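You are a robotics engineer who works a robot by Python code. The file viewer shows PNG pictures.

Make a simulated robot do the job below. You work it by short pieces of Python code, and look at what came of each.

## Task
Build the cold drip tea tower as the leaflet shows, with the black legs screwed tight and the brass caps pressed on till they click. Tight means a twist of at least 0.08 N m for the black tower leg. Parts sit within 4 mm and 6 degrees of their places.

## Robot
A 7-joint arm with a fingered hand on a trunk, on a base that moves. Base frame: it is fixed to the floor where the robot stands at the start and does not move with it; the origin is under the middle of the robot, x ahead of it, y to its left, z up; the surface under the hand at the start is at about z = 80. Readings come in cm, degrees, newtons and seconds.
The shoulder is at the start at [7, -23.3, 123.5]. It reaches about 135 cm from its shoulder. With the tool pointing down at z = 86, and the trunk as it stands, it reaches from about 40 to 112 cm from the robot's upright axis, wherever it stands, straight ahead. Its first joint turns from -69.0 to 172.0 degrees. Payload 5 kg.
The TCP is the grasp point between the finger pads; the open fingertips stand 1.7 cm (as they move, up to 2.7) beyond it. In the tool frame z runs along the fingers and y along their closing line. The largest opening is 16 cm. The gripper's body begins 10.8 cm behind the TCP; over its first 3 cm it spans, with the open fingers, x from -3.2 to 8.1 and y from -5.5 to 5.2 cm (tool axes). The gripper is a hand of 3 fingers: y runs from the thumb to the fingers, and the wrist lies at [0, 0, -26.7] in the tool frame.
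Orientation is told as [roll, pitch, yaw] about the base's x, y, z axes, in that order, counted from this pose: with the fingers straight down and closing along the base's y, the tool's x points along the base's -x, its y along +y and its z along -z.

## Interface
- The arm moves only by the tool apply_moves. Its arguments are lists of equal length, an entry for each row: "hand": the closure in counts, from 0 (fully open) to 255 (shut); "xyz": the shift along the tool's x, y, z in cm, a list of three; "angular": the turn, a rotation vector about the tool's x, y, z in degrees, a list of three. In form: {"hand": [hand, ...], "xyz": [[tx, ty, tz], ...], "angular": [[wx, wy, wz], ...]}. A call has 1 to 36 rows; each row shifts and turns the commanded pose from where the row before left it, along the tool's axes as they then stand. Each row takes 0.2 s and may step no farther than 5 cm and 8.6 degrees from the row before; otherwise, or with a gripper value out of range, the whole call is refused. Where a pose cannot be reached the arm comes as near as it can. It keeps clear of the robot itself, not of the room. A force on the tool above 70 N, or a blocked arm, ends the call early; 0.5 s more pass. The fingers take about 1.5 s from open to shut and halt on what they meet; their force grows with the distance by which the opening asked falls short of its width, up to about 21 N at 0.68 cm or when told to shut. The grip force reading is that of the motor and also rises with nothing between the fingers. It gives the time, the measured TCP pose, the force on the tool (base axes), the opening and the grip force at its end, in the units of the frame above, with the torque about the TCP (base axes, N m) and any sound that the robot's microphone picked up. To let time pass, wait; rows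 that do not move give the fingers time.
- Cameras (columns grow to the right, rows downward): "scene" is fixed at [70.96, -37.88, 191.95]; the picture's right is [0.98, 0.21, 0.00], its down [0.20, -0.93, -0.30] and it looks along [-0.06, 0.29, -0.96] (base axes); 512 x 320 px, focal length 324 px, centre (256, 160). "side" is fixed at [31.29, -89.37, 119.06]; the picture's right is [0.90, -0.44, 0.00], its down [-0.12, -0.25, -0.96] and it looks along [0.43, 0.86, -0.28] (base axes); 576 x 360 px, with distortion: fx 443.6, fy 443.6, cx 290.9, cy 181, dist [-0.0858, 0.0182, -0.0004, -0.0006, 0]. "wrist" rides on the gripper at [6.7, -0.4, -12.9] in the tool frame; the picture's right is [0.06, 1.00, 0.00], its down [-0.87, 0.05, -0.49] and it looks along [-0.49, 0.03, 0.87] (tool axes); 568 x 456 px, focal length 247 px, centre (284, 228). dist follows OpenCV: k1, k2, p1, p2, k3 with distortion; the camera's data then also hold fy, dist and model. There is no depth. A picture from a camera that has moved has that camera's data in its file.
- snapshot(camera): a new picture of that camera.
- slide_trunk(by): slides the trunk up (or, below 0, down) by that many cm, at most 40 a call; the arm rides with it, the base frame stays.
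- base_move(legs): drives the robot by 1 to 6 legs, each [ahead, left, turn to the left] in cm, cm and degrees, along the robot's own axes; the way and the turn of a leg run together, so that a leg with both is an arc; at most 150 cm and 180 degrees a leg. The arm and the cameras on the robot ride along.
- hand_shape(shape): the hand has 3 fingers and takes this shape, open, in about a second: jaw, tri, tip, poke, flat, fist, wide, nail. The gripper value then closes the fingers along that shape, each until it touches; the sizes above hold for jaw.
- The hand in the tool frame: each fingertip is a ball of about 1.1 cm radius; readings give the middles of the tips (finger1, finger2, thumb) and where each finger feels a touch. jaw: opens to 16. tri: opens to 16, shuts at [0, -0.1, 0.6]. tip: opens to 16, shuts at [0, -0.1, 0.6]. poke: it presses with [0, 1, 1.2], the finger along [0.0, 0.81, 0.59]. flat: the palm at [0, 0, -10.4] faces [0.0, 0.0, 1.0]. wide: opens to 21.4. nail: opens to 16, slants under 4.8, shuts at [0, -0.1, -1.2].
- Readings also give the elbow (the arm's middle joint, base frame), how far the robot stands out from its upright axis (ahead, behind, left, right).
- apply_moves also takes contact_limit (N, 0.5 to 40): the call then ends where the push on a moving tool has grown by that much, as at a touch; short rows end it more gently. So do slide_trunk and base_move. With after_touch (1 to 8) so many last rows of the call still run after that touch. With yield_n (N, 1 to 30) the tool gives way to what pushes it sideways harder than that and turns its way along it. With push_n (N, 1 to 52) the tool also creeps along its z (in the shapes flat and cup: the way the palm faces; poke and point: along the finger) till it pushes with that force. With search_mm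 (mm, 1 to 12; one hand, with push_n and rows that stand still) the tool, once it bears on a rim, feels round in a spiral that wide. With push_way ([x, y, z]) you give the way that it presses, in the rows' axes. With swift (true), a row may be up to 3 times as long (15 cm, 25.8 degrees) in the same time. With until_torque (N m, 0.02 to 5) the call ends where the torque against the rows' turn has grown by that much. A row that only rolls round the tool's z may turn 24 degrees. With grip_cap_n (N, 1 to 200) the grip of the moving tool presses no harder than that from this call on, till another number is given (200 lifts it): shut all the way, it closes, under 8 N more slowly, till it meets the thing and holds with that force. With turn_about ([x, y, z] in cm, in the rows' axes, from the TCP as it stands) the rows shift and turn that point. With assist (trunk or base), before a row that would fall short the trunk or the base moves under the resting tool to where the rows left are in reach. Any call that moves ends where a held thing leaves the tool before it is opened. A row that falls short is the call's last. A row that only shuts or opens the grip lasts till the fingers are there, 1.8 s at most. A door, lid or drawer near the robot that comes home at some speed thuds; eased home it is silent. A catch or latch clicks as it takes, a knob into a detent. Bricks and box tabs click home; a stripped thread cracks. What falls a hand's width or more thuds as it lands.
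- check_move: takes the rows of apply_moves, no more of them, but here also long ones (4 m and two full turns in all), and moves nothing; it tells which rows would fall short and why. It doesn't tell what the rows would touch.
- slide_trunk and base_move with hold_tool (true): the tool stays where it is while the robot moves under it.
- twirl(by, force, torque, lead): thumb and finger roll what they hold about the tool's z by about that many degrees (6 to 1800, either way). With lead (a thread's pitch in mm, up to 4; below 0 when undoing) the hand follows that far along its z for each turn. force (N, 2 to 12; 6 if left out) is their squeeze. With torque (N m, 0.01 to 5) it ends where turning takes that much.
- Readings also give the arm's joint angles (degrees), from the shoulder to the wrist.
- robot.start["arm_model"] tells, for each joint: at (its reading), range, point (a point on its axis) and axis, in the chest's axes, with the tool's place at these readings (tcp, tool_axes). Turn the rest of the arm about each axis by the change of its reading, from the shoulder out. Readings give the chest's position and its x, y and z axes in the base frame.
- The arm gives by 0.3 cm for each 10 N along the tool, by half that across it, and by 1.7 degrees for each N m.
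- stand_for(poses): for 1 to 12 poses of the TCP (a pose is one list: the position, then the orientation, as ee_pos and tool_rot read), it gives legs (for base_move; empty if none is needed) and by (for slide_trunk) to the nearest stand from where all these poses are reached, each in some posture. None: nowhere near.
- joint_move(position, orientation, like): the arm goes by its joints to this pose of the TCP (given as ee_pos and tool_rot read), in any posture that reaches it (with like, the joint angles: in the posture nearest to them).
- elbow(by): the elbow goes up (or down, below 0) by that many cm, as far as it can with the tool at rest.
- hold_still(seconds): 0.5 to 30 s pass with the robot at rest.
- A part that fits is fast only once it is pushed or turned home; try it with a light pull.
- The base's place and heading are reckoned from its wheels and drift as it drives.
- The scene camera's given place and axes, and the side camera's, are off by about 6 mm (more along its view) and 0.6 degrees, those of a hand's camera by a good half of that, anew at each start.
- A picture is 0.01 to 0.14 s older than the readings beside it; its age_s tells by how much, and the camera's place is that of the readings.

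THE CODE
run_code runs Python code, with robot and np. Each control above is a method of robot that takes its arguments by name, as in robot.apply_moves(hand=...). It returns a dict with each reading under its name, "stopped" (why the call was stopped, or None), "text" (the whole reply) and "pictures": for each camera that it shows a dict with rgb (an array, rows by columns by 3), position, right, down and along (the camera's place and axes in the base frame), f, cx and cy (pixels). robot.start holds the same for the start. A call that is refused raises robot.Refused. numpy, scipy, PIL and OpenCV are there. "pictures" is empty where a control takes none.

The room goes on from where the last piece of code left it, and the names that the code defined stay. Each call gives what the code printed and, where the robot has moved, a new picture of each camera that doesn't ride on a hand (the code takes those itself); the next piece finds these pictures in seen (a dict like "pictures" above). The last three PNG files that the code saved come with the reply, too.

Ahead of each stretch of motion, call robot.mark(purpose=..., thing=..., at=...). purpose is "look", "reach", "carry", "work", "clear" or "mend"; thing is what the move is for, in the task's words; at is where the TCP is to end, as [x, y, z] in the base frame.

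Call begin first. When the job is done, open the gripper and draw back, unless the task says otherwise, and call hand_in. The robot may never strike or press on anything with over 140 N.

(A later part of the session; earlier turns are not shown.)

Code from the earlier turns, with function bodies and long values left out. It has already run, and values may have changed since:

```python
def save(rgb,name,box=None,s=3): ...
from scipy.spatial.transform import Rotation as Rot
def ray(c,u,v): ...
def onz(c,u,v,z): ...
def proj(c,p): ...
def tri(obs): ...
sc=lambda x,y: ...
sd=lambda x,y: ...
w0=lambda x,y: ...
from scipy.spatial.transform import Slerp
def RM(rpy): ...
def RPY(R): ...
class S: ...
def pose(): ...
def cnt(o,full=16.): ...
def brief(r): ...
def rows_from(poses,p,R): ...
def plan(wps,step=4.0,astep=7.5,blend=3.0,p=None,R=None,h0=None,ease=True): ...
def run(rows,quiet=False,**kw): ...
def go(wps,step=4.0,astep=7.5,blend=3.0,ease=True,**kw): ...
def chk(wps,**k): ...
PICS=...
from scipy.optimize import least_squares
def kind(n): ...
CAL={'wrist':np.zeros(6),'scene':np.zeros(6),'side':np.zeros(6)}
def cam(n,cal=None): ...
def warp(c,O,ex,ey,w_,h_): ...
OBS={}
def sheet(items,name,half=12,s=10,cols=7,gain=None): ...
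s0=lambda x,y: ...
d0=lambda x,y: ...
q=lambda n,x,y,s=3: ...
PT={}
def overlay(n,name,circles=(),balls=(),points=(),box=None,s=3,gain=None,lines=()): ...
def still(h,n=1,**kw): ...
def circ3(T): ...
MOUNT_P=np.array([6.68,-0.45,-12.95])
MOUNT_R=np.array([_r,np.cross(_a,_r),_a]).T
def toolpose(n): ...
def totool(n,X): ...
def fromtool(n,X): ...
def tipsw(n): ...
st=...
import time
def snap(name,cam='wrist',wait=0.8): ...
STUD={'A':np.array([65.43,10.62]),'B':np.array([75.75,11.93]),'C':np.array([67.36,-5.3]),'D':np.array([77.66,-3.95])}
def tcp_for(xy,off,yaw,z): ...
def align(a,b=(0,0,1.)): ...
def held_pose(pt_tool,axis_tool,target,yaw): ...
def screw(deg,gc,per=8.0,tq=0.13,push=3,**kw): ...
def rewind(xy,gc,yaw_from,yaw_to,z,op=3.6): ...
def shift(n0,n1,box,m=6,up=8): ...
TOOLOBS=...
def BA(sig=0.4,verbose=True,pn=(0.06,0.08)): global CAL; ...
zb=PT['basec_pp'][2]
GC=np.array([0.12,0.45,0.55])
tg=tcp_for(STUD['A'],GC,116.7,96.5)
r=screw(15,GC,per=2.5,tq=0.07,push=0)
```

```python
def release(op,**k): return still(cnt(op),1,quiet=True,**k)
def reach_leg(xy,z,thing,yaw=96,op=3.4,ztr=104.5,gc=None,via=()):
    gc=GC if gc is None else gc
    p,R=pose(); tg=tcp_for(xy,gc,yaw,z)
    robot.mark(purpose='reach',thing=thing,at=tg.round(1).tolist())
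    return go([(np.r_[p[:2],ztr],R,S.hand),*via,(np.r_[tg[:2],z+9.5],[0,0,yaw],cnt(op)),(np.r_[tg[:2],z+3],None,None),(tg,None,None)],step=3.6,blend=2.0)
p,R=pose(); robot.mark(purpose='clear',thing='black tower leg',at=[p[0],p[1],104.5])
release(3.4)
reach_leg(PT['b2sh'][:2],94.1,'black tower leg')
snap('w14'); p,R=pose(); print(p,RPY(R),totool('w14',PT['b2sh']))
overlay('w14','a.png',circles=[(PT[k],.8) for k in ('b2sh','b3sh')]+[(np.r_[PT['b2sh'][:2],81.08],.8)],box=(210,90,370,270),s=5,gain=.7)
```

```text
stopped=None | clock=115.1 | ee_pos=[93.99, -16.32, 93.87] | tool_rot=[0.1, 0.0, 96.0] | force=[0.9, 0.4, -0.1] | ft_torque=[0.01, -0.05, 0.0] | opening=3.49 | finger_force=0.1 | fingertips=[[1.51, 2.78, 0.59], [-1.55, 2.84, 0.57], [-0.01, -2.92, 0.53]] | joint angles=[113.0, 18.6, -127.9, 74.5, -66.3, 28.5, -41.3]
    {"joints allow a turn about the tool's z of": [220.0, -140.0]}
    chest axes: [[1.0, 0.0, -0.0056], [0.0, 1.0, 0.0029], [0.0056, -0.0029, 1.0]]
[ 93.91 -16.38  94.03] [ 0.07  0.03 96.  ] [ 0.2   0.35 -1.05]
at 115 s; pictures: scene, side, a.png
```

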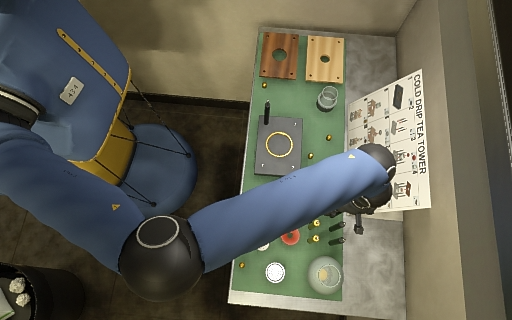

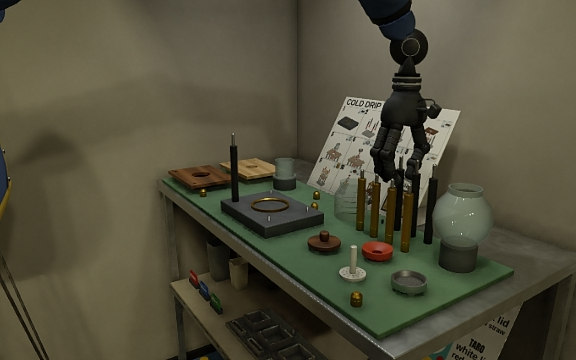

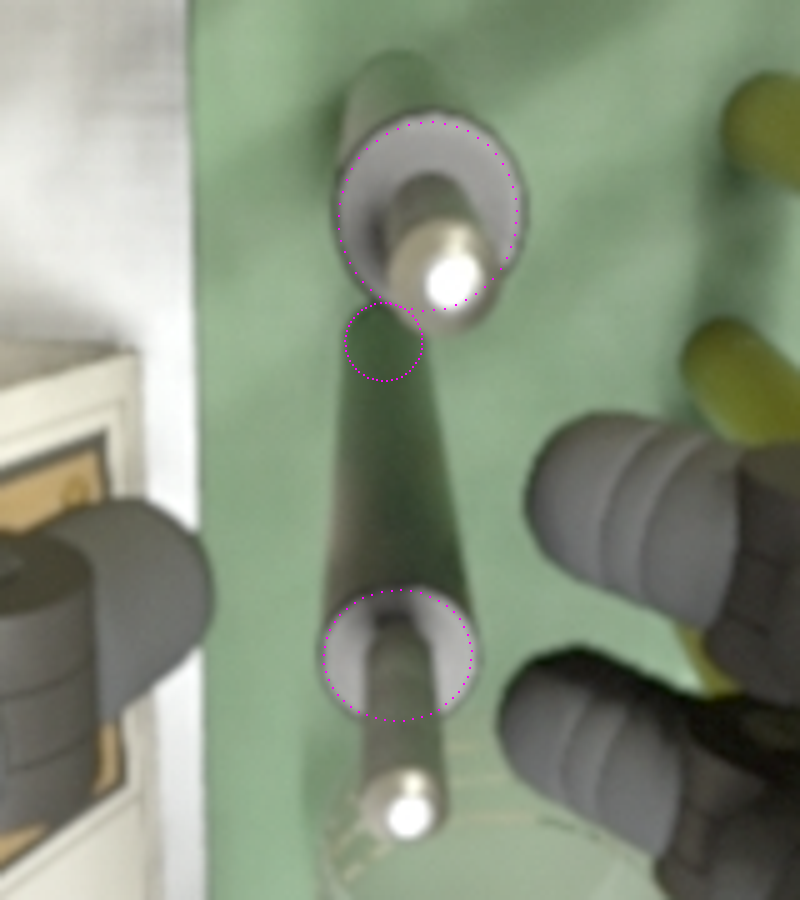

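```python
print('C',onz(cam('w13'),370/3,455/3,84.95),'B',onz(cam('w13'),843/3,750/3,84.95))
STUD.update(B=np.array([75.55,12.04]),C=np.array([67.34,-5.32]),D=np.array([77.62,-3.75]))
def yaw_now(): return RPY(pose()[1])[2]
def carry_leg(k,yaw,thing,zl,zh,via,gc=None):
    gc=GC if gc is None else gc
    p,R=pose(); tg=tcp_for(STUD[k],gc,yaw,zh); y0=yaw_now()
    robot.mark(purpose='carry',thing=thing,at=[*tg[:2].round(1),round(zh-5,1)])
    wp=[(np.r_[p[:2],p[2]+7.5],R,255)]
    pts=[np.r_[p[:2],zl]]+[np.r_[v,zl] for v in via]+[np.r_[tg[:2],zl]]
    d=np.r_[0,np.cumsum([np.linalg.norm(a-b) for a,b in zip(pts[1:],pts[:-1])])]; f=0.08+0.87*d/d[-1]
    for a,b in zip(pts,f): wp.append((a,[0,0,y0+(yaw-y0)*b]))
    wp.append((tg,[0,0,yaw]))
    return go(wp,astep=8.2,blend=3)
r=still(255); print(circ3(r['touch']))
carry_leg('B',235,'black tower leg',106,102,[(92,-9),(84,1)])
snap('w15'); snap('side15','side',0); p,R=pose(); print(p,RPY(R)); gc,_=circ3(S.log[-1]['touch']); print(gc)
overlay('w15','a.png',circles=[(np.r_[STUD['B'],z],.3) for z in (83.75,85.0)]+[(fromtool('w15',[*gc,12.95]),.8),(fromtool('w15',[*gc,-1.05]),.8)],box=(240,120,340,270),s=8,gain=.8)
u,v=proj(cam('side15'),np.r_[STUD['B'],95]).round().astype(int)
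overlay('side15','b.png',circles=[(np.r_[STUD['B'],z],.3) for z in (83.75,85.0)]+[(fromtool('w15',[*gc,12.95]),.8),(fromtool('w15',[*gc,-1.05]),.8)],box=(u-25,v-50,u+25,v+50),s=10,gain=.55); print(u-25,v-50)
```

```text
C [67.3  -5.04 84.95] B [75.33 12.15 84.95]
stopped=None | clock=116.8 | ee_pos=[93.99, -16.34, 93.89] | tool_rot=[0.1, 0.0, 96.0] | force=[0.4, -0.4, -0.1] | ft_torque=[-0.02, 0.04, 0.02] | opening=0.43 | finger_force=14.2 | fingertips=[[1.53, 1.72, 0.72], [-1.51, 0.71, 0.49], [0.03, -1.33, 0.35]] | joint angles=[113.0, 18.6, -128.0, 74.5, -66.4, 28.5, -41.3]
    {'mean force': [0.07, 0.25, 0.17], 'touch': [[0.94, 1.11, 0.6], [-0.62, 0.59, 0.45], [0.17, -0.3, 0.52]], "joints allow a turn about the tool's z of": [220.0, -140.0]}
    chest axes: [[1.0, 0.0, -0.0056], [0.0, 1.0, 0.003], [0.0056, -0.003, 1.0]]
(array([0.25, 0.57]), np.float64(0.8736755918116029))
stopped=None | clock=121.9 | ee_pos=[75.16, 12.11, 102.11] | tool_rot=[0.0, -0.1, -125.3] | force=[-0.6, 0.2, -0.9] | ft_torque=[0.01, 0.02, -0.02] | opening=0.18 | finger_force=20.9 | fingertips=[[1.53, 1.72, 0.72], [-1.52, 0.46, 0.4], [-0.01, -1.0, 0.45]] | joint angles=[129.1, 0.9, -128.6, 95.4, -49.3, 35.4, -140.8]
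    {'touch': [[0.89, 1.24, 0.58], [-0.69, 0.59, 0.21], [0.09, -0.28, 0.42]], "joints allow a turn about the tool's z of": [320.0, -40.0]}
    chest axes: [[1.0, 0.0, -0.0048], [0.0, 1.0, 0.0013], [0.0048, -0.0013, 1.0]]
[ 75.28  12.26 102.13] [   0.14   -0.14 -125.24]
[0.22 0.62]
246 102
at 122 s; pictures: scene, side, a.png, b.png
```

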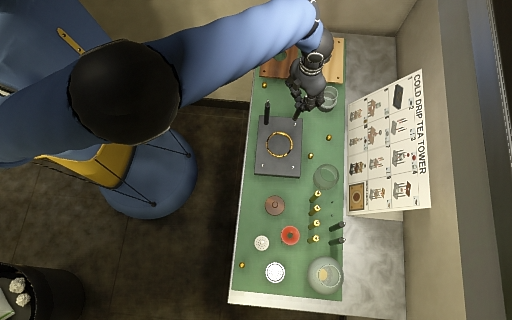

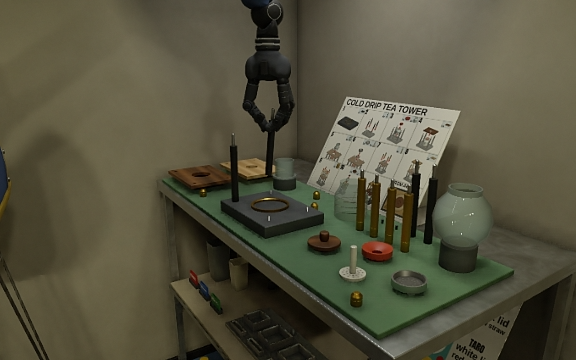

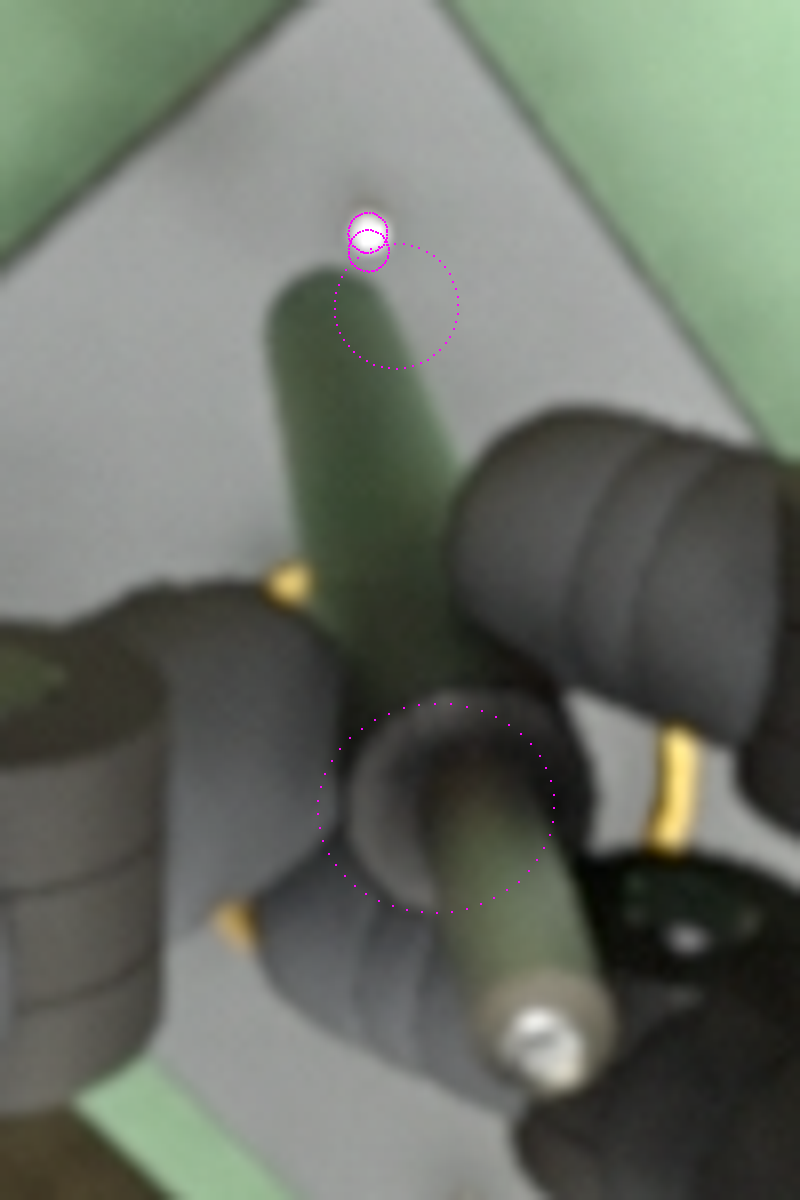

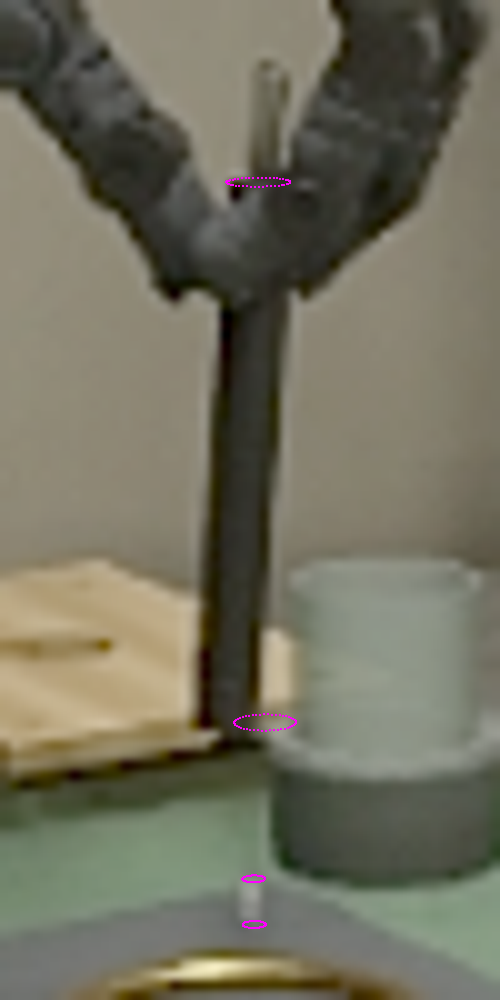

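```python
def legfit(wn,sn,bw,bs,shw,zt=12.95,L=14.0):
    p,R=toolpose(wn)
    bt,e=tri([(cam(wn),*bw),(cam(sn),*bs)]); print('tri bottom',totool(wn,bt),e)
    zt=0.5*zt+0.5*totool(wn,bt)[2]
    b=totool(wn,onz(cam(wn),*bw,p[2]-zt)); s=totool(wn,onz(cam(wn),*shw,p[2]-zt+L))
    print('bot',b,'sh',s,'tilt',np.degrees(np.arccos((b-s)[2]/np.linalg.norm(b-s)))); S.bot=b; S.ax=b-s
legfit('w15','side15',(280.9,161.1),(268.9,174.7),(298.75,220))
print(onz(cam('w15'),286.1,149.2,85.0),tri([(cam('w15'),286.1,149.2),(cam('side15'),271.1,190.0)]))
overlay('w15','a.png',circles=[(fromtool('w15',S.bot),.8),(fromtool('w15',S.bot-S.ax),.8)],box=(260,135,330,240),s=8,gain=.8)
```

```text
tri bottom [-0.13 -0.26 13.01] [0.0, 0.0]
bot [-0.12 -0.26 12.98] sh [ 0.3   0.85 -1.02] tilt 4.829908290740922
[75.68 12.25 85.  ] (array([75.62, 12.26, 84.9 ]), [0.05, 0.05])
at 122 s; pictures: a.png
```

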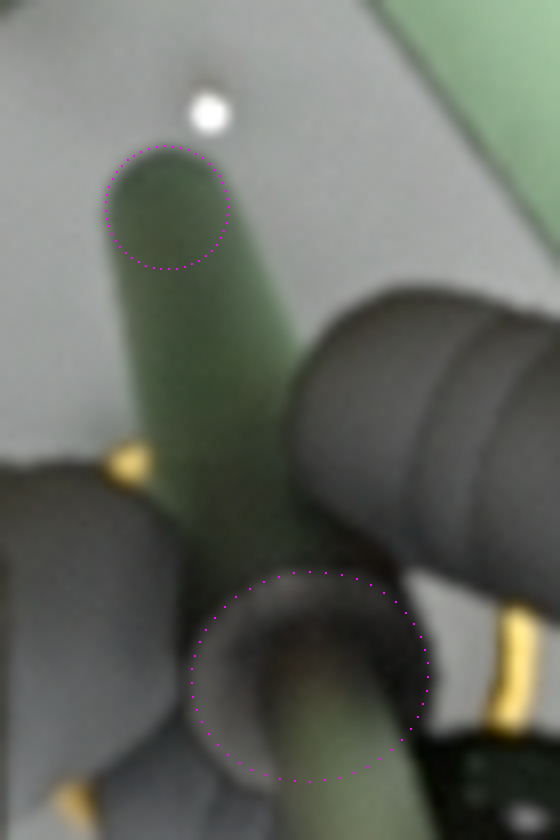

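```python
STUD['B']=np.array([75.64,12.23])
def over(k,yaw,z,name):
    p1,R1=held_pose(S.bot,S.ax,[*STUD[k],z],yaw)
    go([(p1+[0,0,.6],R1),(p1,R1)],step=1.0,astep=2.5,blend=.3,quiet=True)
    snap(name); print('foot',fromtool(name,S.bot),'target',STUD[k])
    u,v=proj(cam(name),fromtool(name,S.bot)); u,v=int(u),int(v); print('box',u-25,v-25,proj(cam(name),fromtool(name,S.bot)))
    overlay(name,'a.png',circles=[(fromtool(name,S.bot),.8)],box=(u-25,v-25,u+25,v+25),s=10,gain=.8)
over('B',235,85.7,'w16')
```

```text
foot [75.55 12.31 85.7 ] target [75.64 12.23]
box 255 136 [280.9 161.1]
at 124 s; pictures: scene, side, a.png
```

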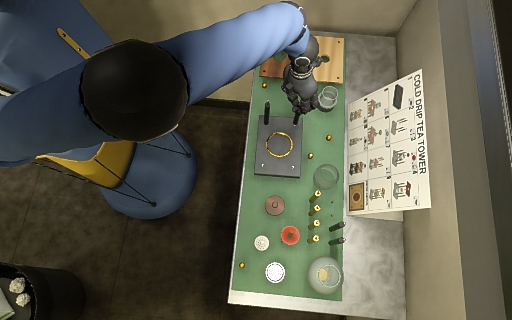

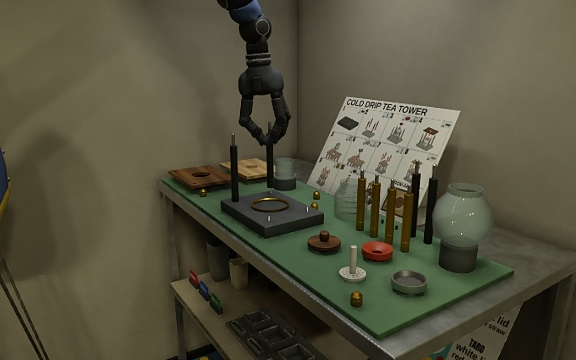

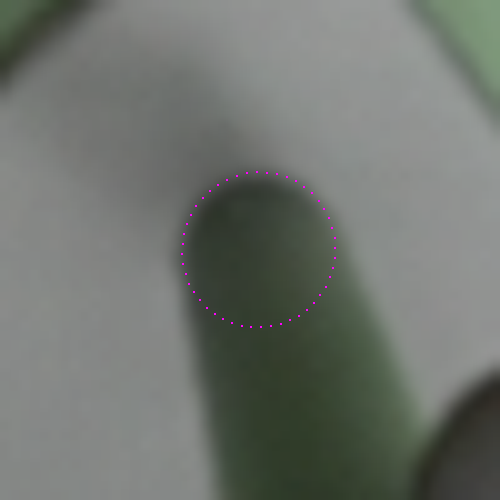

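```python
def seat(k,wn,depth=2.2,lim=3,name=None):
    p,R=pose(); b=fromtool(wn,S.bot); d=np.r_[STUD[k]-b[:2],0]
    r=go([(p+d+[0,0,-0.3],R),(p+d+[0,0,-depth],R)],step=0.3,blend=0.1,ease=False,contact_limit=lim)
    if name:
        snap(name); print('foot',fromtool(name,S.bot))
    return r
r=seat('B','w16',name='w17'); gc,_=circ3(r['touch']); p,R=pose(); print(gc,p+R@np.r_[gc,.5])
```

```text
stopped=stopped in row 8: the force on the tool changed by as much as was asked; the commanded pose now lies on the row's line, as far along as the tool got | clock=126.0 | ee_pos=[74.76, 12.39, 97.16] | tool_rot=[4.6, 2.0, -124.8] | force=[-0.4, 1.2, -1.1] | ft_torque=[0.01, 0.04, -0.01] | opening=0.23 | finger_force=21.0 | fingertips=[[1.56, 1.72, 0.56], [-1.49, 0.4, 0.55], [-0.01, -1.0, 0.45]] | joint angles=[126.9, -0.1, -129.2, 99.0, -48.2, 26.0, -137.9]
    {'touch': [[0.9, 1.26, 0.66], [-0.66, 0.75, 0.3], [0.09, -0.08, 0.36]], "joints allow a turn about the tool's z of": [320.0, -40.0], 'stopped in row 8': "the force on the tool changed by as much as was asked; the commanded pose now lies on the row's line, as far along as the tool got"}
    stopped in row 8: the force on the tool changed by as much as was asked; the commanded pose now lies on the row's line, as far along as the tool got
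foot [75.44 12.2  84.12]
[0.2  0.77] [75.42 12.09 96.65]
at 126 s; pictures: scene, side
```

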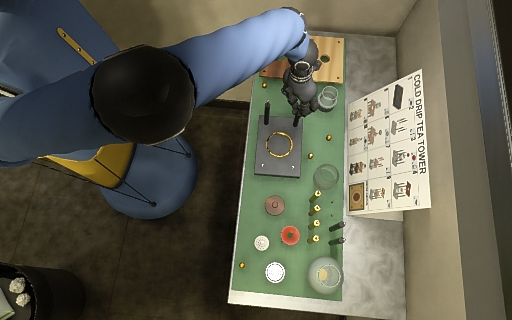

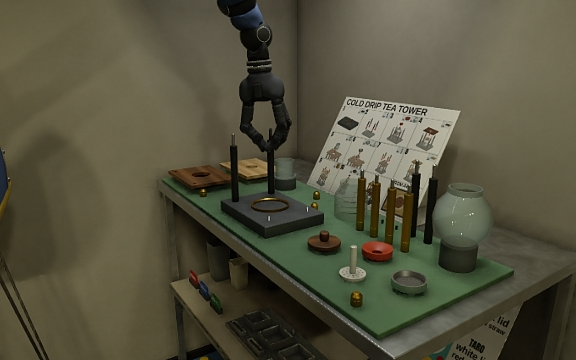

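```python
u,v=proj(cam('w17'),fromtool('w17',S.bot)); print(u,v)
overlay('w17','a.png',circles=[(fromtool('w17',S.bot),.8),(fromtool('w17',S.bot-S.ax),.8)],box=(255,136,330,245),s=8,gain=.8)
```

```text
280.8999999949009 161.1000000000231
at 126 s; pictures: a.png
```

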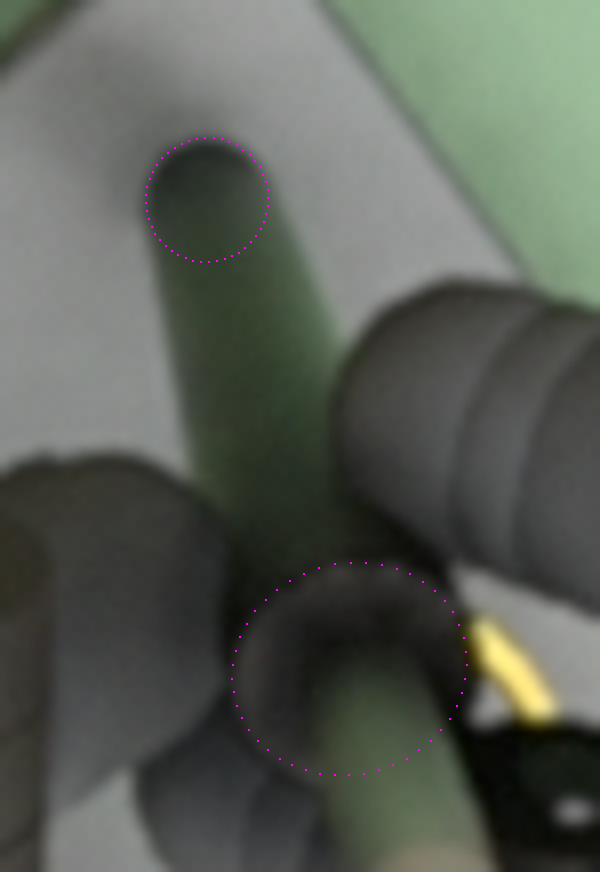

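```python
def stroke(xy,gc,deg,per=16,tq=0.14,push=2,first=True):
    p,R=pose(); gc=np.array(gc,float); g0=p+R@gc; y0=RPY(R)[2]
    tgt=np.r_[xy,g0[2]] if xy is not None else g0
    Rv=RM([0,0,y0]); sl=Slerp([0,1],Rot.from_matrix(np.array([R,Rv])))
    ps=[(g0+(tgt-g0)*f,Rot.from_euler('z',-a,degrees=True).as_matrix()@sl(f).as_matrix()) for f,a in ((.5,5),(1,12.5))]
    X,A=rows_from(ps,g0,R); rest=deg-12.5; n=int(np.ceil(rest/per))
    X+=[[0,0,0]]*n; A+=[[0,0,round(rest/n,3)]]*n
    kw=dict(push_n=push) if push else {}
    r=run(dict(hand=[255]*len(X),xyz=X,angular=A),turn_about=gc.tolist(),until_torque=tq,quiet=True,**kw)
    g_,_=circ3(r['touch']) if r.get('touch') and all(t is not None for t in r['touch']) and len(r['touch'])==3 else (gc[:2],0)
    p,R=pose()
    print('stroke:',r['stopped'],'t',r['clock'],'pos',r['ee_pos'],r['tool_rot'],'F',r['force'],'T',r['ft_torque'],'tips',r['fingertips'],'gc',g_,'world',(p+R@np.r_[g_,.5])[:2],'j7',r['joint angles'][6],r["joints allow a turn about the tool's z of"] if "joints allow a turn about the tool's z of" in r else '',[l for l in r['text'].splitlines() if 'sound' in l or 'heard' in l])
    return r
STUD['B']=np.array([75.52,12.19])
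robot.mark(purpose='work',thing='black tower leg',at=[75.5,12.2,96.8])
r=stroke(STUD['B'],[0.22,0.72,0.5],310)
```

```text
Traceback (most recent call last):
  File "code37", line 17, in <module>
    r=stroke(STUD['B'],[0.22,0.72,0.5],310)
  File "code37", line 10, in stroke
    r=run(dict(hand=[255]*len(X),xyz=X,angular=A),turn_about=gc.tolist(),until_torque=tq,quiet=True,**kw)
  File "code3", line 52, in run
    r=robot.apply_moves(hand=rows['hand'][i:i+36],xyz=rows['xyz'][i:i+36],angular=rows['angular'][i:i+36],**kw)
Refused: row 3 steps farther than a row can; nothing moved
at 126 s; pictures: scene, side
```

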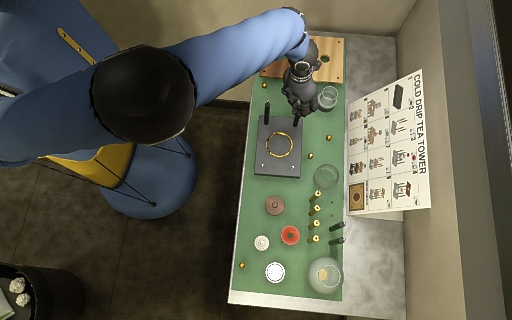

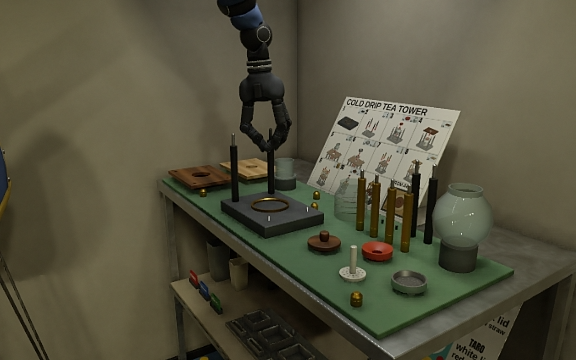

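```python
def stroke(xy,gc,deg=306,tq=0.14,push=2):
    p,R=pose(); gc=np.array(gc,float); g0=p+R@gc
    d=np.r_[xy-g0[:2],0] if xy is not None else np.zeros(3)
    n=int(np.ceil(deg/8.55))
    ps=[(g0+d*min(1,(i+1)/2),Rot.from_euler('z',-deg*(i+1)/n,degrees=True).as_matrix()@R) for i in range(n)]
    X,A=rows_from(ps,g0,R)
    kw=dict(push_n=push,push_way=(R.T@[0,0,-1.]).round(4).tolist()) if push else {}
    r=run(dict(hand=[255]*len(X),xyz=X,angular=A),turn_about=gc.tolist(),until_torque=tq,quiet=True,**kw)
    report(r); return r
def gcen(r):
    t=r.get('touch')
    return circ3(t)[0] if t and len(t)==3 and all(a is not None and len(a)==3 for a in t) else None
def report(r):
    g_=gcen(r); p,R=pose()
    print(r['stopped'],'| t',r['clock'],'pos',r['ee_pos'],r['tool_rot'],'F',r['force'],'T',r['ft_torque'],'op',r['opening'],'ff',r['finger_force'],'gc',g_,'world',None if g_ is None else (p+R@np.r_[g_,.5])[:2],'j',r['joint angles'],r.get("joints allow a turn about the tool's z of"),{k:v for k,v in r.items() if 'sound' in k or 'hear' in k or 'micro' in k})
r=stroke(STUD['B'],[0.22,0.72,0.5],306)
```

```text
None | t 133.7 pos [74.88, 11.71, 96.85] [4.6, 2.0, -70.9] F [-6.2, 2.6, 0.2] T [0.02, 0.05, 0.07] op 0.21 ff 21.1 gc [0.17 0.77] world [75.58 12.14] j [100.4, 12.5, -92.6, 95.5, -84.9, 6.5, 154.4] [10.0, -350.0] {}
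at 134 s; pictures: scene, side
```

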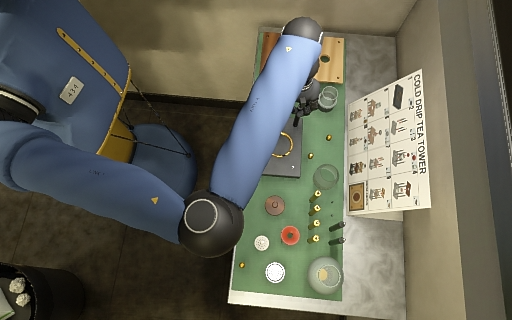

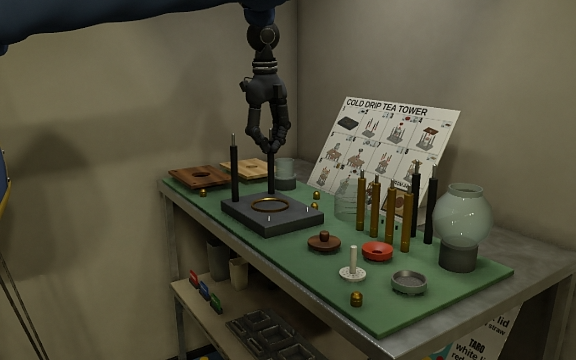

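```python
def rewind(xy,gc,yaw_to,z,op=3.2):
    p,R=pose(); h=cnt(op); yf=RPY(R)[2]
    if yf>150: yf-=360
    tg=tcp_for(xy,gc,yaw_to,z)
    rows=dict(hand=[h],xyz=[[0,0,0]],angular=[[0,0,0]])
    X,A=rows_from([(tg,RM([0,0,yf+6]))],p,R); rows['hand']+=[h]; rows['xyz']+=X; rows['angular']+=A
    tot=yaw_to-yf-6; n=int(np.ceil(tot/23.5))+1; w_=np.ones(n); w_[0]=w_[-1]=.5; w_=w_/w_.sum()*tot
    for a in w_: rows['hand'].append(h); rows['xyz'].append([0,0,0]); rows['angular'].append([0,0,-round(float(a),3)])
    r=run(rows,quiet=True); report(r); return r
def seeleg(k,name,dz):
    snap(name); p,R=pose(); print(p,RPY(R),'in tool',totool(name,[*STUD[k],96.5]))
    overlay(name,'a.png',circles=[(np.r_[STUD[k],83.75+dz],.8),(np.r_[STUD[k],97.75+dz],.8)],box=(255,135,325,255),s=8,gain=.7)
GC=np.array([0.05,0.45,0.5])
rewind(STUD['B'],GC,235,96.7)
seeleg('B','w18',.3)
snap('scene18','scene',0)
for lab,box in [('cornerC',(250,160,268,180)),('cornerD',(288,162,305,183))]:
    print(lab,shift('scene0','scene13',box),shift('scene0','scene18',box))
```

```text
None | t 139.2 pos [75.28, 12.24, 96.72] [-0.2, 0.0, -124.8] F [-0.8, 0.1, 0.1] T [-0.02, 0.03, 0.01] op 3.2 ff 0.0 gc None world None j [127.9, -1.8, -133.9, 96.1, -41.8, 33.3, -138.0] [320.0, -40.0] {}
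[75.46 12.41 96.75] [  -0.12    0.07 -124.73] in tool [-0.15  0.18  0.25]
cornerC (array([-0.12,  0.  ]), 0.93) (array([0., 0.]), 0.97)
cornerD (array([-0.12, -0.38]), 0.98) (array([-0.25, -0.38]), 0.92)
at 139 s; pictures: scene, side, a.png
```

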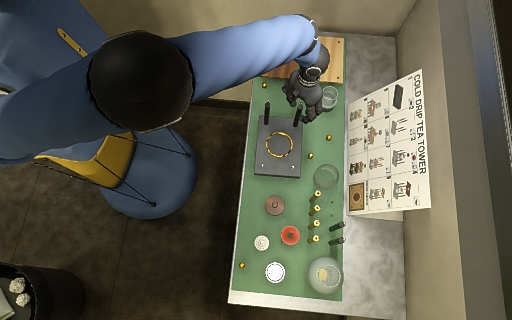

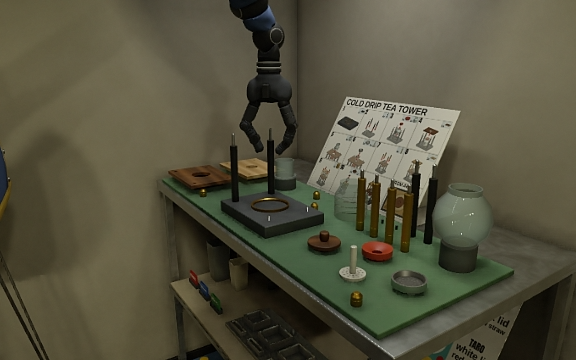

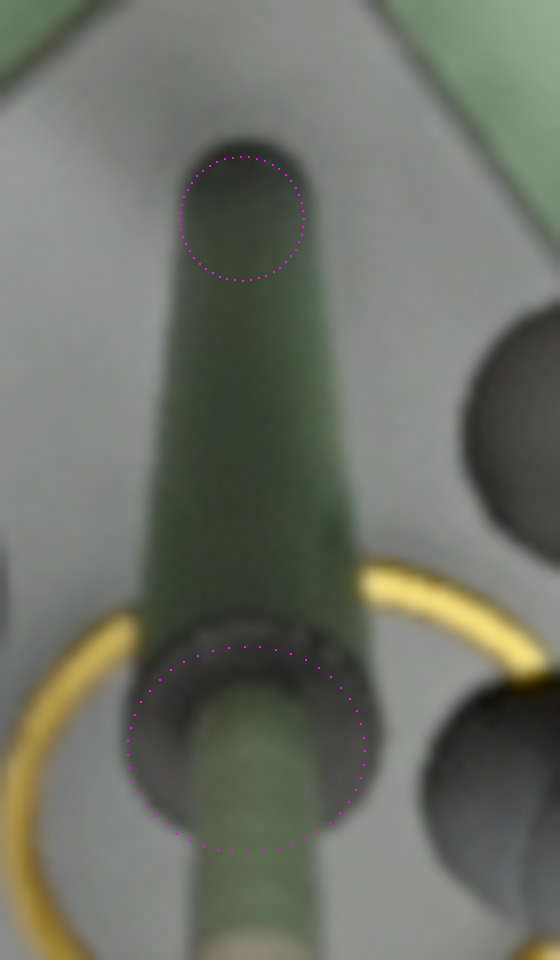

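```python
S.est=((np.array(S.log[-1]['ee_pos'])+toolpose('w18')[0])/2,RM([-0.1,0.03,-124.8]))
def pose(): return S.est[0].copy(),S.est[1].copy()
def fuse(p,R,gp,gr):
    p0,R0_=S.est; S.est=(p0+np.array(gp)*(np.array(p)-p0), Rot.from_rotvec(gr*Rot.from_matrix(R@R0_.T).as_rotvec()).as_matrix()@R0_)
def integ(p,R,X,A,ta=None):
    t=np.zeros(3) if ta is None else np.array(ta); g=p+R@t
    for x,a in zip(X,A): g=g+R@np.array(x); R=R@Rot.from_rotvec(np.radians(a)).as_matrix()
    return g-R@t,R
def run(rows,quiet=False,**kw):
    n=len(rows['hand'])
    for i in range(0,n,36):
        X,A=rows['xyz'][i:i+36],rows['angular'][i:i+36]
        r=robot.apply_moves(hand=rows['hand'][i:i+36],xyz=X,angular=A,**kw)
        S.last=r; S.hand=rows['hand'][min(n,i+36)-1]; S.log.append({k:v for k,v in r.items() if k!='pictures'})
        S.est=integ(*S.est,X,A,kw.get('turn_about')); mp,mR=np.array(r['ee_pos']),RM(r['tool_rot']); S.dev=mp-S.est[0]
        moved=np.abs(X).sum()+np.abs(A).sum()>0 or 'push_n' in kw
        st_=r['stopped'] or ''
        if 'measured one' in st_ or 'search_mm' in kw or 'yield_n' in kw or (st_ and 'row\'s line' not in st_): fuse(mp,mR,1,1)
        elif np.abs(S.dev[:2]).max()>0.45: print('!! off by',S.dev); fuse(mp,mR,1,1)
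        elif st_ or 'push_n' in kw: fuse(mp,mR,[.3,.3,1],.3)
        elif moved: fuse(mp,mR,[.3,.3,.3 if abs(S.dev[2])<.4 else 1],.3)
        S.fresh=moved or getattr(S,'fresh',False)
        if r['stopped']: break
    if not quiet: report(r)
    return r
def snap(name,cam='wrist',wait=0.5):
    if wait: time.sleep(wait)
    c=robot.snapshot(camera=cam)['pictures'][cam]
    c=dict(c,ee=S.est[0].copy(),rot=RPY(S.est[1]),tips=S.last['fingertips']); PICS[name]=c
    if cam=='wrist':
        p,R=toolpose(name); c['raw']=(p,R)
        if getattr(S,'fresh',True): fuse(p,R,.25,.25); S.fresh=False
        p,R=S.est; c['position']=p+R@MOUNT_P; c['right'],c['down'],c['along']=(R@MOUNT_R).T
    return c
def report(r):
    g_=gcen(r); p,R=pose()
    print(r['stopped'],'| t',r['clock'],'est',p,RPY(R).round(1),'dev',getattr(S,'dev',None),'F',r.get('mean force',r['force']),'T',r['ft_torque'],'op',r['opening'],'ff',r['finger_force'],'gc',g_,'j',r['joint angles'],r.get("joints allow a turn about the tool's z of"),{k:v for k,v in r.items() if k not in KNOWN and not k.startswith('stopped')})
KNOWN=set(robot.start)|{'touch','mean force',"joints allow a turn about the tool's z of"}
inT=totool('w18',onz(cam('w18'),286.75,226,98.05)); p,R=pose(); STUD['B']=(p+R@inT)[:2]; print(inT,STUD['B'])
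def regrip(k,z=None):
    p,R=pose(); tg=tcp_for(STUD[k],GC,RPY(R)[2],p[2] if z is None else z)
    X,A=rows_from([(tg,RM([0,0,RPY(R)[2]]))],p,R)
    r=run(dict(hand=[cnt(2.4),255],xyz=X+[[0,0,0]],angular=A+[[0,0,0]])); return r
r=regrip('B')
r=stroke(STUD['B'],[0.1,0.5,0.5],306)
```

```text
[ 0.05  0.21 -1.3 ] [75.57 12.24]
None | t 141.0 est [75.15 12.47 96.7 ] [  -0.    -0.  -124.8] dev [-0.07  0.03 -0.13] F [-0.1, 1.7, -0.3] T [-0.02, -0.01, 0.01] op 0.39 ff 20.8 gc [0.02 0.65] j [127.1, -1.2, -132.5, 96.1, -43.7, 32.6, -138.3] [320.0, -40.0] {}
None | t 148.6 est [75.09 11.95 96.43] [  0.   -0.  -70.9] dev [-0.15 -0.11 -0.27] F [-1.6, 1.1, 3.1] T [0.03, 0.01, 0.01] op 0.49 ff 21.1 gc [-0.04  0.57] j [102.8, 9.3, -96.9, 91.1, -84.9, 12.2, 152.5] [20.0, -350.0] {}
at 149 s; pictures: scene, side
```

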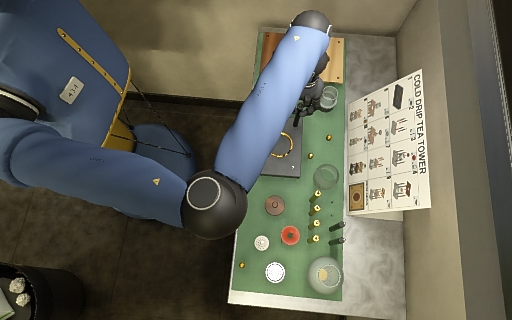

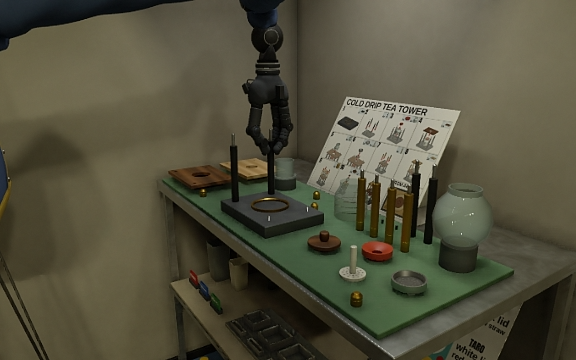

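```python
def rewind(xy,gc,yaw_to,z,op=3.2,close=True):
    p,R=pose(); h=cnt(op); yf=RPY(R)[2]
    if yf>150: yf-=360
    tg=tcp_for(xy,gc,yaw_to,z)
    rows=dict(hand=[h],xyz=[[0,0,0]],angular=[[0,0,0]])
    X,A=rows_from([(tg,RM([0,0,yf+6]))],p,R); rows['hand']+=[h]; rows['xyz']+=X; rows['angular']+=A
    tot=yaw_to-yf-6; n=int(np.ceil(tot/23.5))+1; w_=np.ones(n); w_[0]=w_[-1]=.5; w_=w_/w_.sum()*tot
    for a in w_: rows['hand'].append(h); rows['xyz'].append([0,0,0]); rows['angular'].append([0,0,-round(float(a),3)])
    if close: rows['hand'].append(255); rows['xyz'].append([0,0,0]); rows['angular'].append([0,0,0])
    return run(rows)
def tighten(k,yaw,nmax=3,z=96.6):
    for i in range(nmax):
        r=rewind(STUD[k],GC,yaw,z)
        if r['stopped'] or gcen(r) is None: print('check'); return r
        g_=gcen(r); r=stroke(STUD[k],[*(0.5*g_+0.5*np.array([0.05,0.55])),0.5],306)
        if r['stopped'] or np.hypot(*r['force'][:2])>6: return r
    return r
r=tighten('B',235)
```

```text
None | t 154.6 est [75.16 12.5  96.57] [   0.    -0.1 -125. ] dev [-0.04  0.14 -0.11] F [-2.0, 1.7, -0.7] T [0.01, 0.02, -0.01] op 0.64 ff 21.2 gc [-0.07  0.66] j [128.2, -2.5, -134.4, 96.3, -41.0, 33.3, -137.1] [320.0, -40.0] {}
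None | t 162.3 est [74.96 12.04 96.28] [ -0.   -0.2 -71. ] dev [-0.11 -0.05 -0.29] F [-3.5, -1.9, -0.2] T [-0.01, 0.01, -0.03] op 0.53 ff 21.3 gc [-0.05  0.71] j [103.0, 8.9, -97.4, 90.9, -85.0, 12.5, 152.7] [20.0, -350.0] {}
None | t 169.1 est [75.18 12.45 96.56] [   0.    -0.1 -125.1] dev [ 0.03 -0.02 -0.15] F [-0.7, 1.1, 0.4] T [-0.01, -0.03, 0.01] op 0.79 ff 14.9 gc [-0.02  0.44] j [130.6, -4.7, -138.6, 96.7, -34.8, 34.8, -133.9] [320.0, -40.0] {}
stopped in row 21: the torque grew by the amount asked; the commanded pose is now the measured one | t 173.9 est [76.03 11.89 96.39] [ 0.3  0.  64.8] dev [ 0.92 -0.18 -0.16] F [0.0, -0.9, 0.9] T [0.01, 0.0, 0.04] op 0.67 ff 21.2 gc [-0.09  0.53] j [112.5, 7.0, -111.5, 91.8, -70.7, 21.6, 19.5] [150.0, -210.0] {}
at 174 s; pictures: scene, side
```

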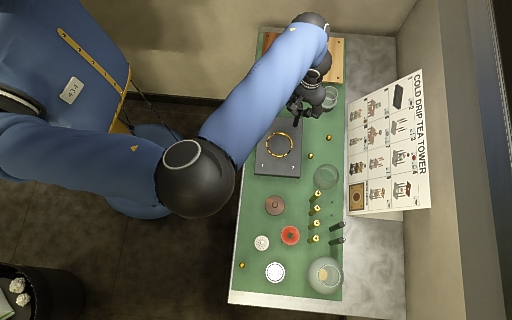

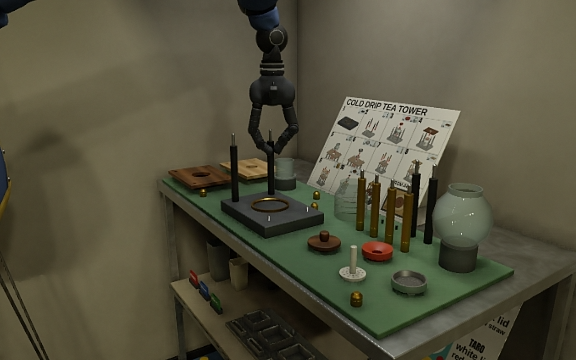

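```python
y0=yaw_now(); r=screw(20,[-0.05,0.53,0.5],per=2.5,tq=0.10,push=0); print(y0-yaw_now())
```

```text
stopped in row 3: the torque grew by the amount asked; the commanded pose is now the measured one | t 175.3 est [76.01 11.68 96.41] [ 0.3  0.  59. ] dev [ 0.1  -0.07  0.02] F [0.2, -1.2, 0.1] T [0.04, 0.01, 0.1] op 0.68 ff 21.5 gc [-0.08  0.63] j [112.3, 7.1, -111.4, 91.9, -70.8, 21.4, 25.3] [150.0, -210.0] {}
5.79999999999999
at 175 s; pictures: scene, side
```

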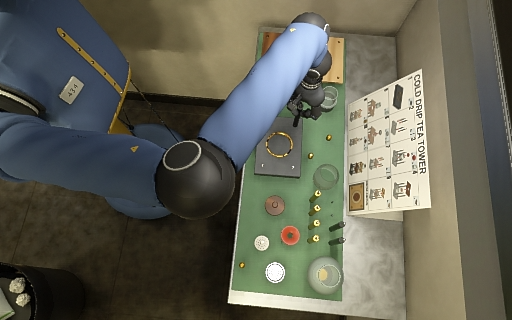

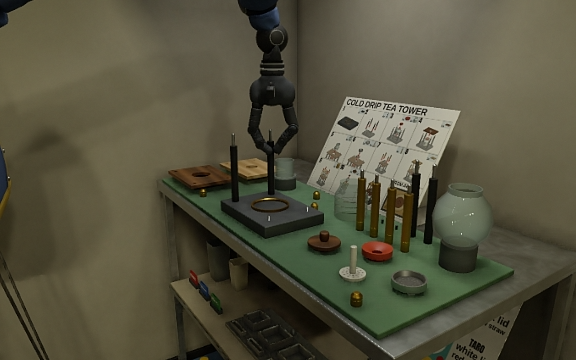

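```python
for i in range(4):
    r=still(255,1,quiet=True); print(r['clock'],r['ft_torque'],r['force'])
```

```text
175.5 [0.07, 0.0, 0.11] [-0.1, -0.9, 0.9]
175.8 [0.04, -0.01, 0.08] [1.1, -0.6, 0.8]
176.1 [0.05, -0.01, 0.08] [1.6, -0.5, 0.8]
176.4 [0.04, 0.0, 0.08] [1.3, -0.9, 0.4]
at 176 s; pictures: scene, side
```

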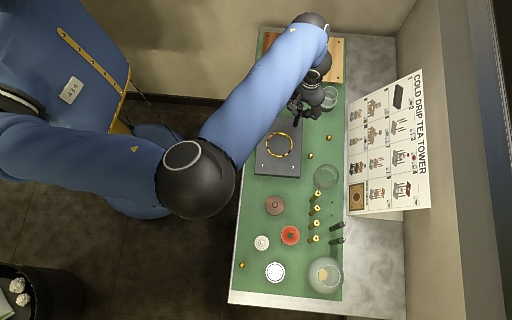

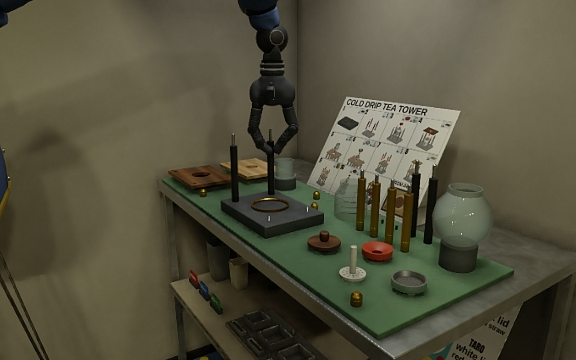

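```python
y0=yaw_now(); r=screw(12,[-0.05,0.53,0.5],per=2,tq=0.08,push=0); print(y0-yaw_now())
for i in range(2):
    r=still(255,1,quiet=True); print(r['clock'],r['ft_torque'],r['force'])
```

```text
stopped in row 4: the torque grew by the amount asked; the commanded pose is now the measured one | t 178.0 est [75.91 11.66 96.36] [ 0.4 -0.1 52.6] dev [-0.02  0.06 -0.05] F [0.7, 0.6, 0.0] T [0.09, 0.05, 0.13] op 0.67 ff 20.7 gc [-0.11  0.62] j [113.9, 6.8, -113.5, 92.5, -68.2, 22.8, 32.7] [140.0, -220.0] {}
6.399999999999999
178.3 [0.04, -0.01, 0.11] [1.1, 0.8, 0.2]
178.6 [0.01, 0.03, 0.12] [0.8, -0.3, 0.6]
at 179 s; pictures: scene, side
```

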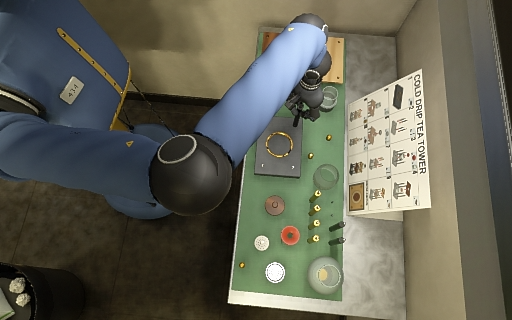

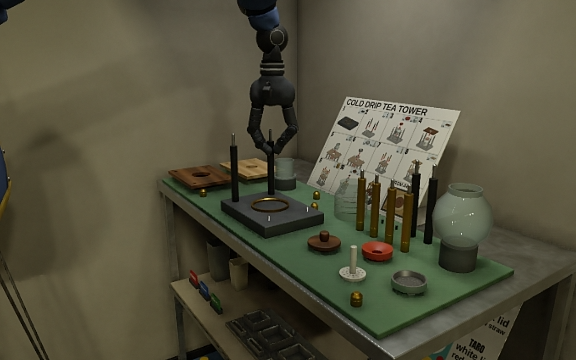

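```python
def held(n=3):
    T=[still(255,1,quiet=True)['ft_torque'][2] for i in range(n)]; return np.round(np.mean(T),3),T
p,R=pose(); robot.mark(purpose='mend',thing='black tower leg',at=[*STUD['A'].round(1),96.5])
release(3.4); yw=yaw_now(); tg=tcp_for(STUD['A'],GC,yw,96.5)
go([(np.r_[p[:2],104.5],[0,0,yw]),(np.r_[tg[:2],104.5],None),(tg,None)],step=3.2,blend=1.8)
snap('w19'); print(totool('w19',[*STUD['A'],96]))
overlay('w19','a.png',circles=[(np.r_[STUD['A'],83.75],.8),(np.r_[STUD['A'],97.75],.8)],box=(255,135,325,255),s=7,gain=.7)
```

```text
None | t 182.5 est [65.58 10.42 96.49] [-0.   0.1 52.5] dev [-0.02  0.12 -0.04] F [-0.2, 0.1, 0.1] T [0.01, 0.04, 0.0] op 3.4 ff 0.0 gc None j [117.2, 9.4, -112.5, 108.1, -65.2, 20.0, 45.5] [130.0, -230.0] {}
[0.1  0.41 0.48]
at 183 s; pictures: scene, side, a.png
```

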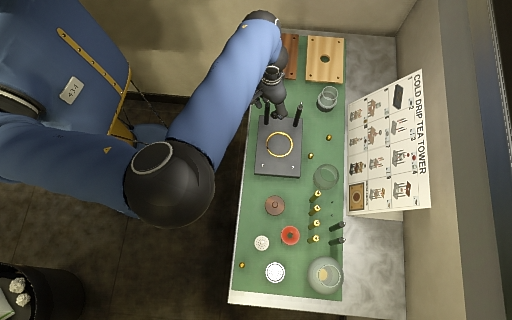

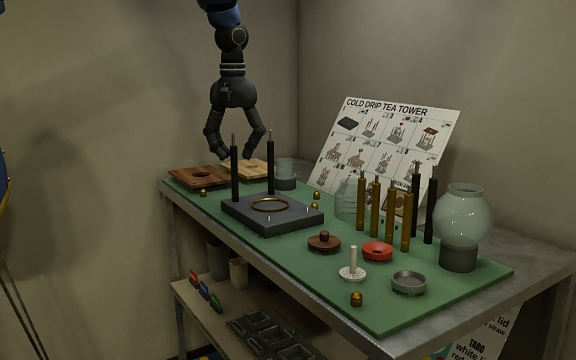

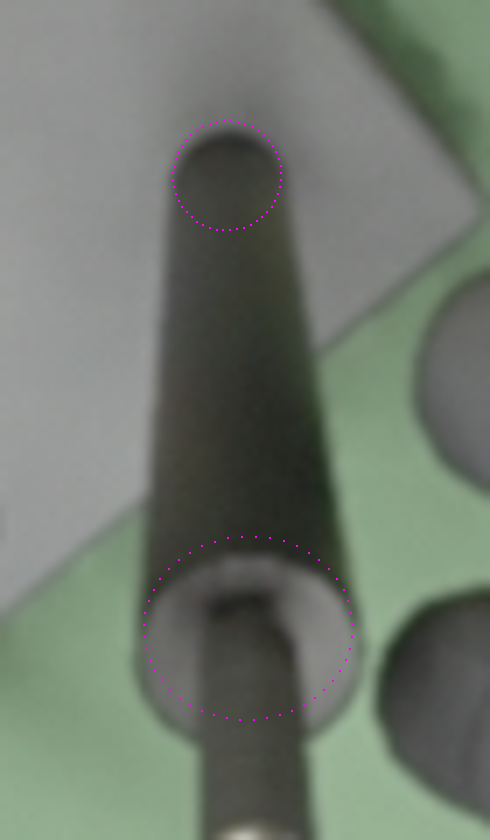

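```python
r=still(255); g_=gcen(r)
y0=yaw_now(); r=screw(30,[*g_,0.5],per=2.5,tq=0.17,push=0); print(y0-yaw_now()); print(held(3))
```

```text
None | t 184.2 est [65.58 10.45 96.48] [-0.   0.1 52.5] dev [ 0.01 -0.01  0.05] F [0.16, 0.11, 0.18] T [0.01, 0.01, -0.03] op 0.51 ff 15.1 gc [0.01 0.52] j [117.2, 9.4, -112.5, 108.1, -65.2, 20.0, 45.4] [130.0, -230.0] {}
stopped in row 8: the torque grew by the amount asked; the commanded pose is now the measured one | t 187.5 est [65.62 10.23 96.33] [ 0.1 -0.1 34. ] dev [ 0.25 -0.05 -0.15] F [1.3, 0.1, -0.1] T [0.01, 0.0, 0.13] op 0.48 ff 21.6 gc [0.04 0.6 ] j [115.9, 10.2, -110.9, 108.3, -66.8, 19.0, 63.3] [110.0, -250.0] {}
18.465560477913733
(np.float64(0.147), [0.17, 0.11, 0.16])
at 188 s; pictures: scene, side
```

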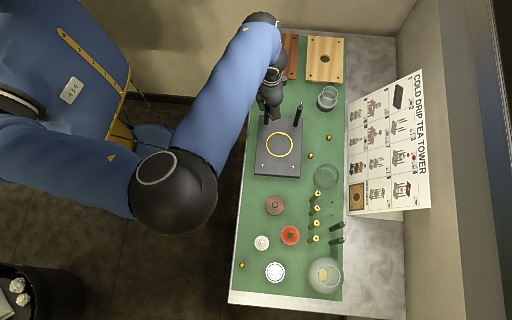

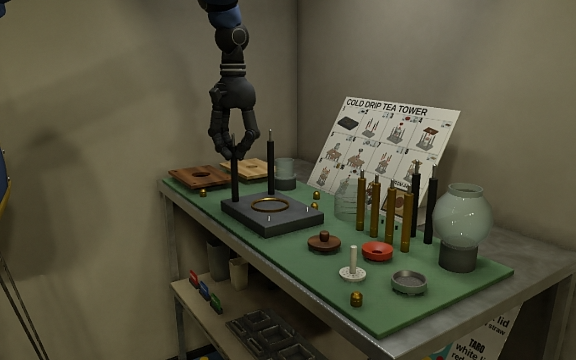

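```python
p,R=pose(); robot.mark(purpose='clear',thing='black tower leg',at=[p[0],p[1],104.5])
release(3.4)
PT['b3sh']=np.array([94.1,-21.1,95.1])
reach_leg(PT['b3sh'][:2],94.1,'black tower leg',gc=np.array([0.0,0.5,0.5]))
snap('w20'); p,R=pose(); print(p,RPY(R),totool('w20',PT['b3sh']))
PT['b4sh']=PT['b3sh']+[0.54,-4.47,0]
overlay('w20','a.png',circles=[(PT[k],.8) for k in ('b3sh','b4sh')]+[(np.r_[PT['b3sh'][:2],81.08],.8)],box=(230,90,350,270),s=5,gain=.7)
```

```text
None | t 193.5 est [ 94.56 -21.02  94.11] [-0.   0.1 96. ] dev [-0.14  0.09  0.03] F [-0.3, -0.5, 0.2] T [-0.01, 0.02, 0.0] op 3.44 ff 0.0 gc None j [113.1, 21.5, -128.2, 74.2, -67.3, 27.8, -44.9] [220.0, -130.0] {}
[ 94.49 -21.03  94.13] [-0.02  0.1  96.  ] [ 0.03  0.4  -0.97]
at 193 s; pictures: scene, side, a.png
```

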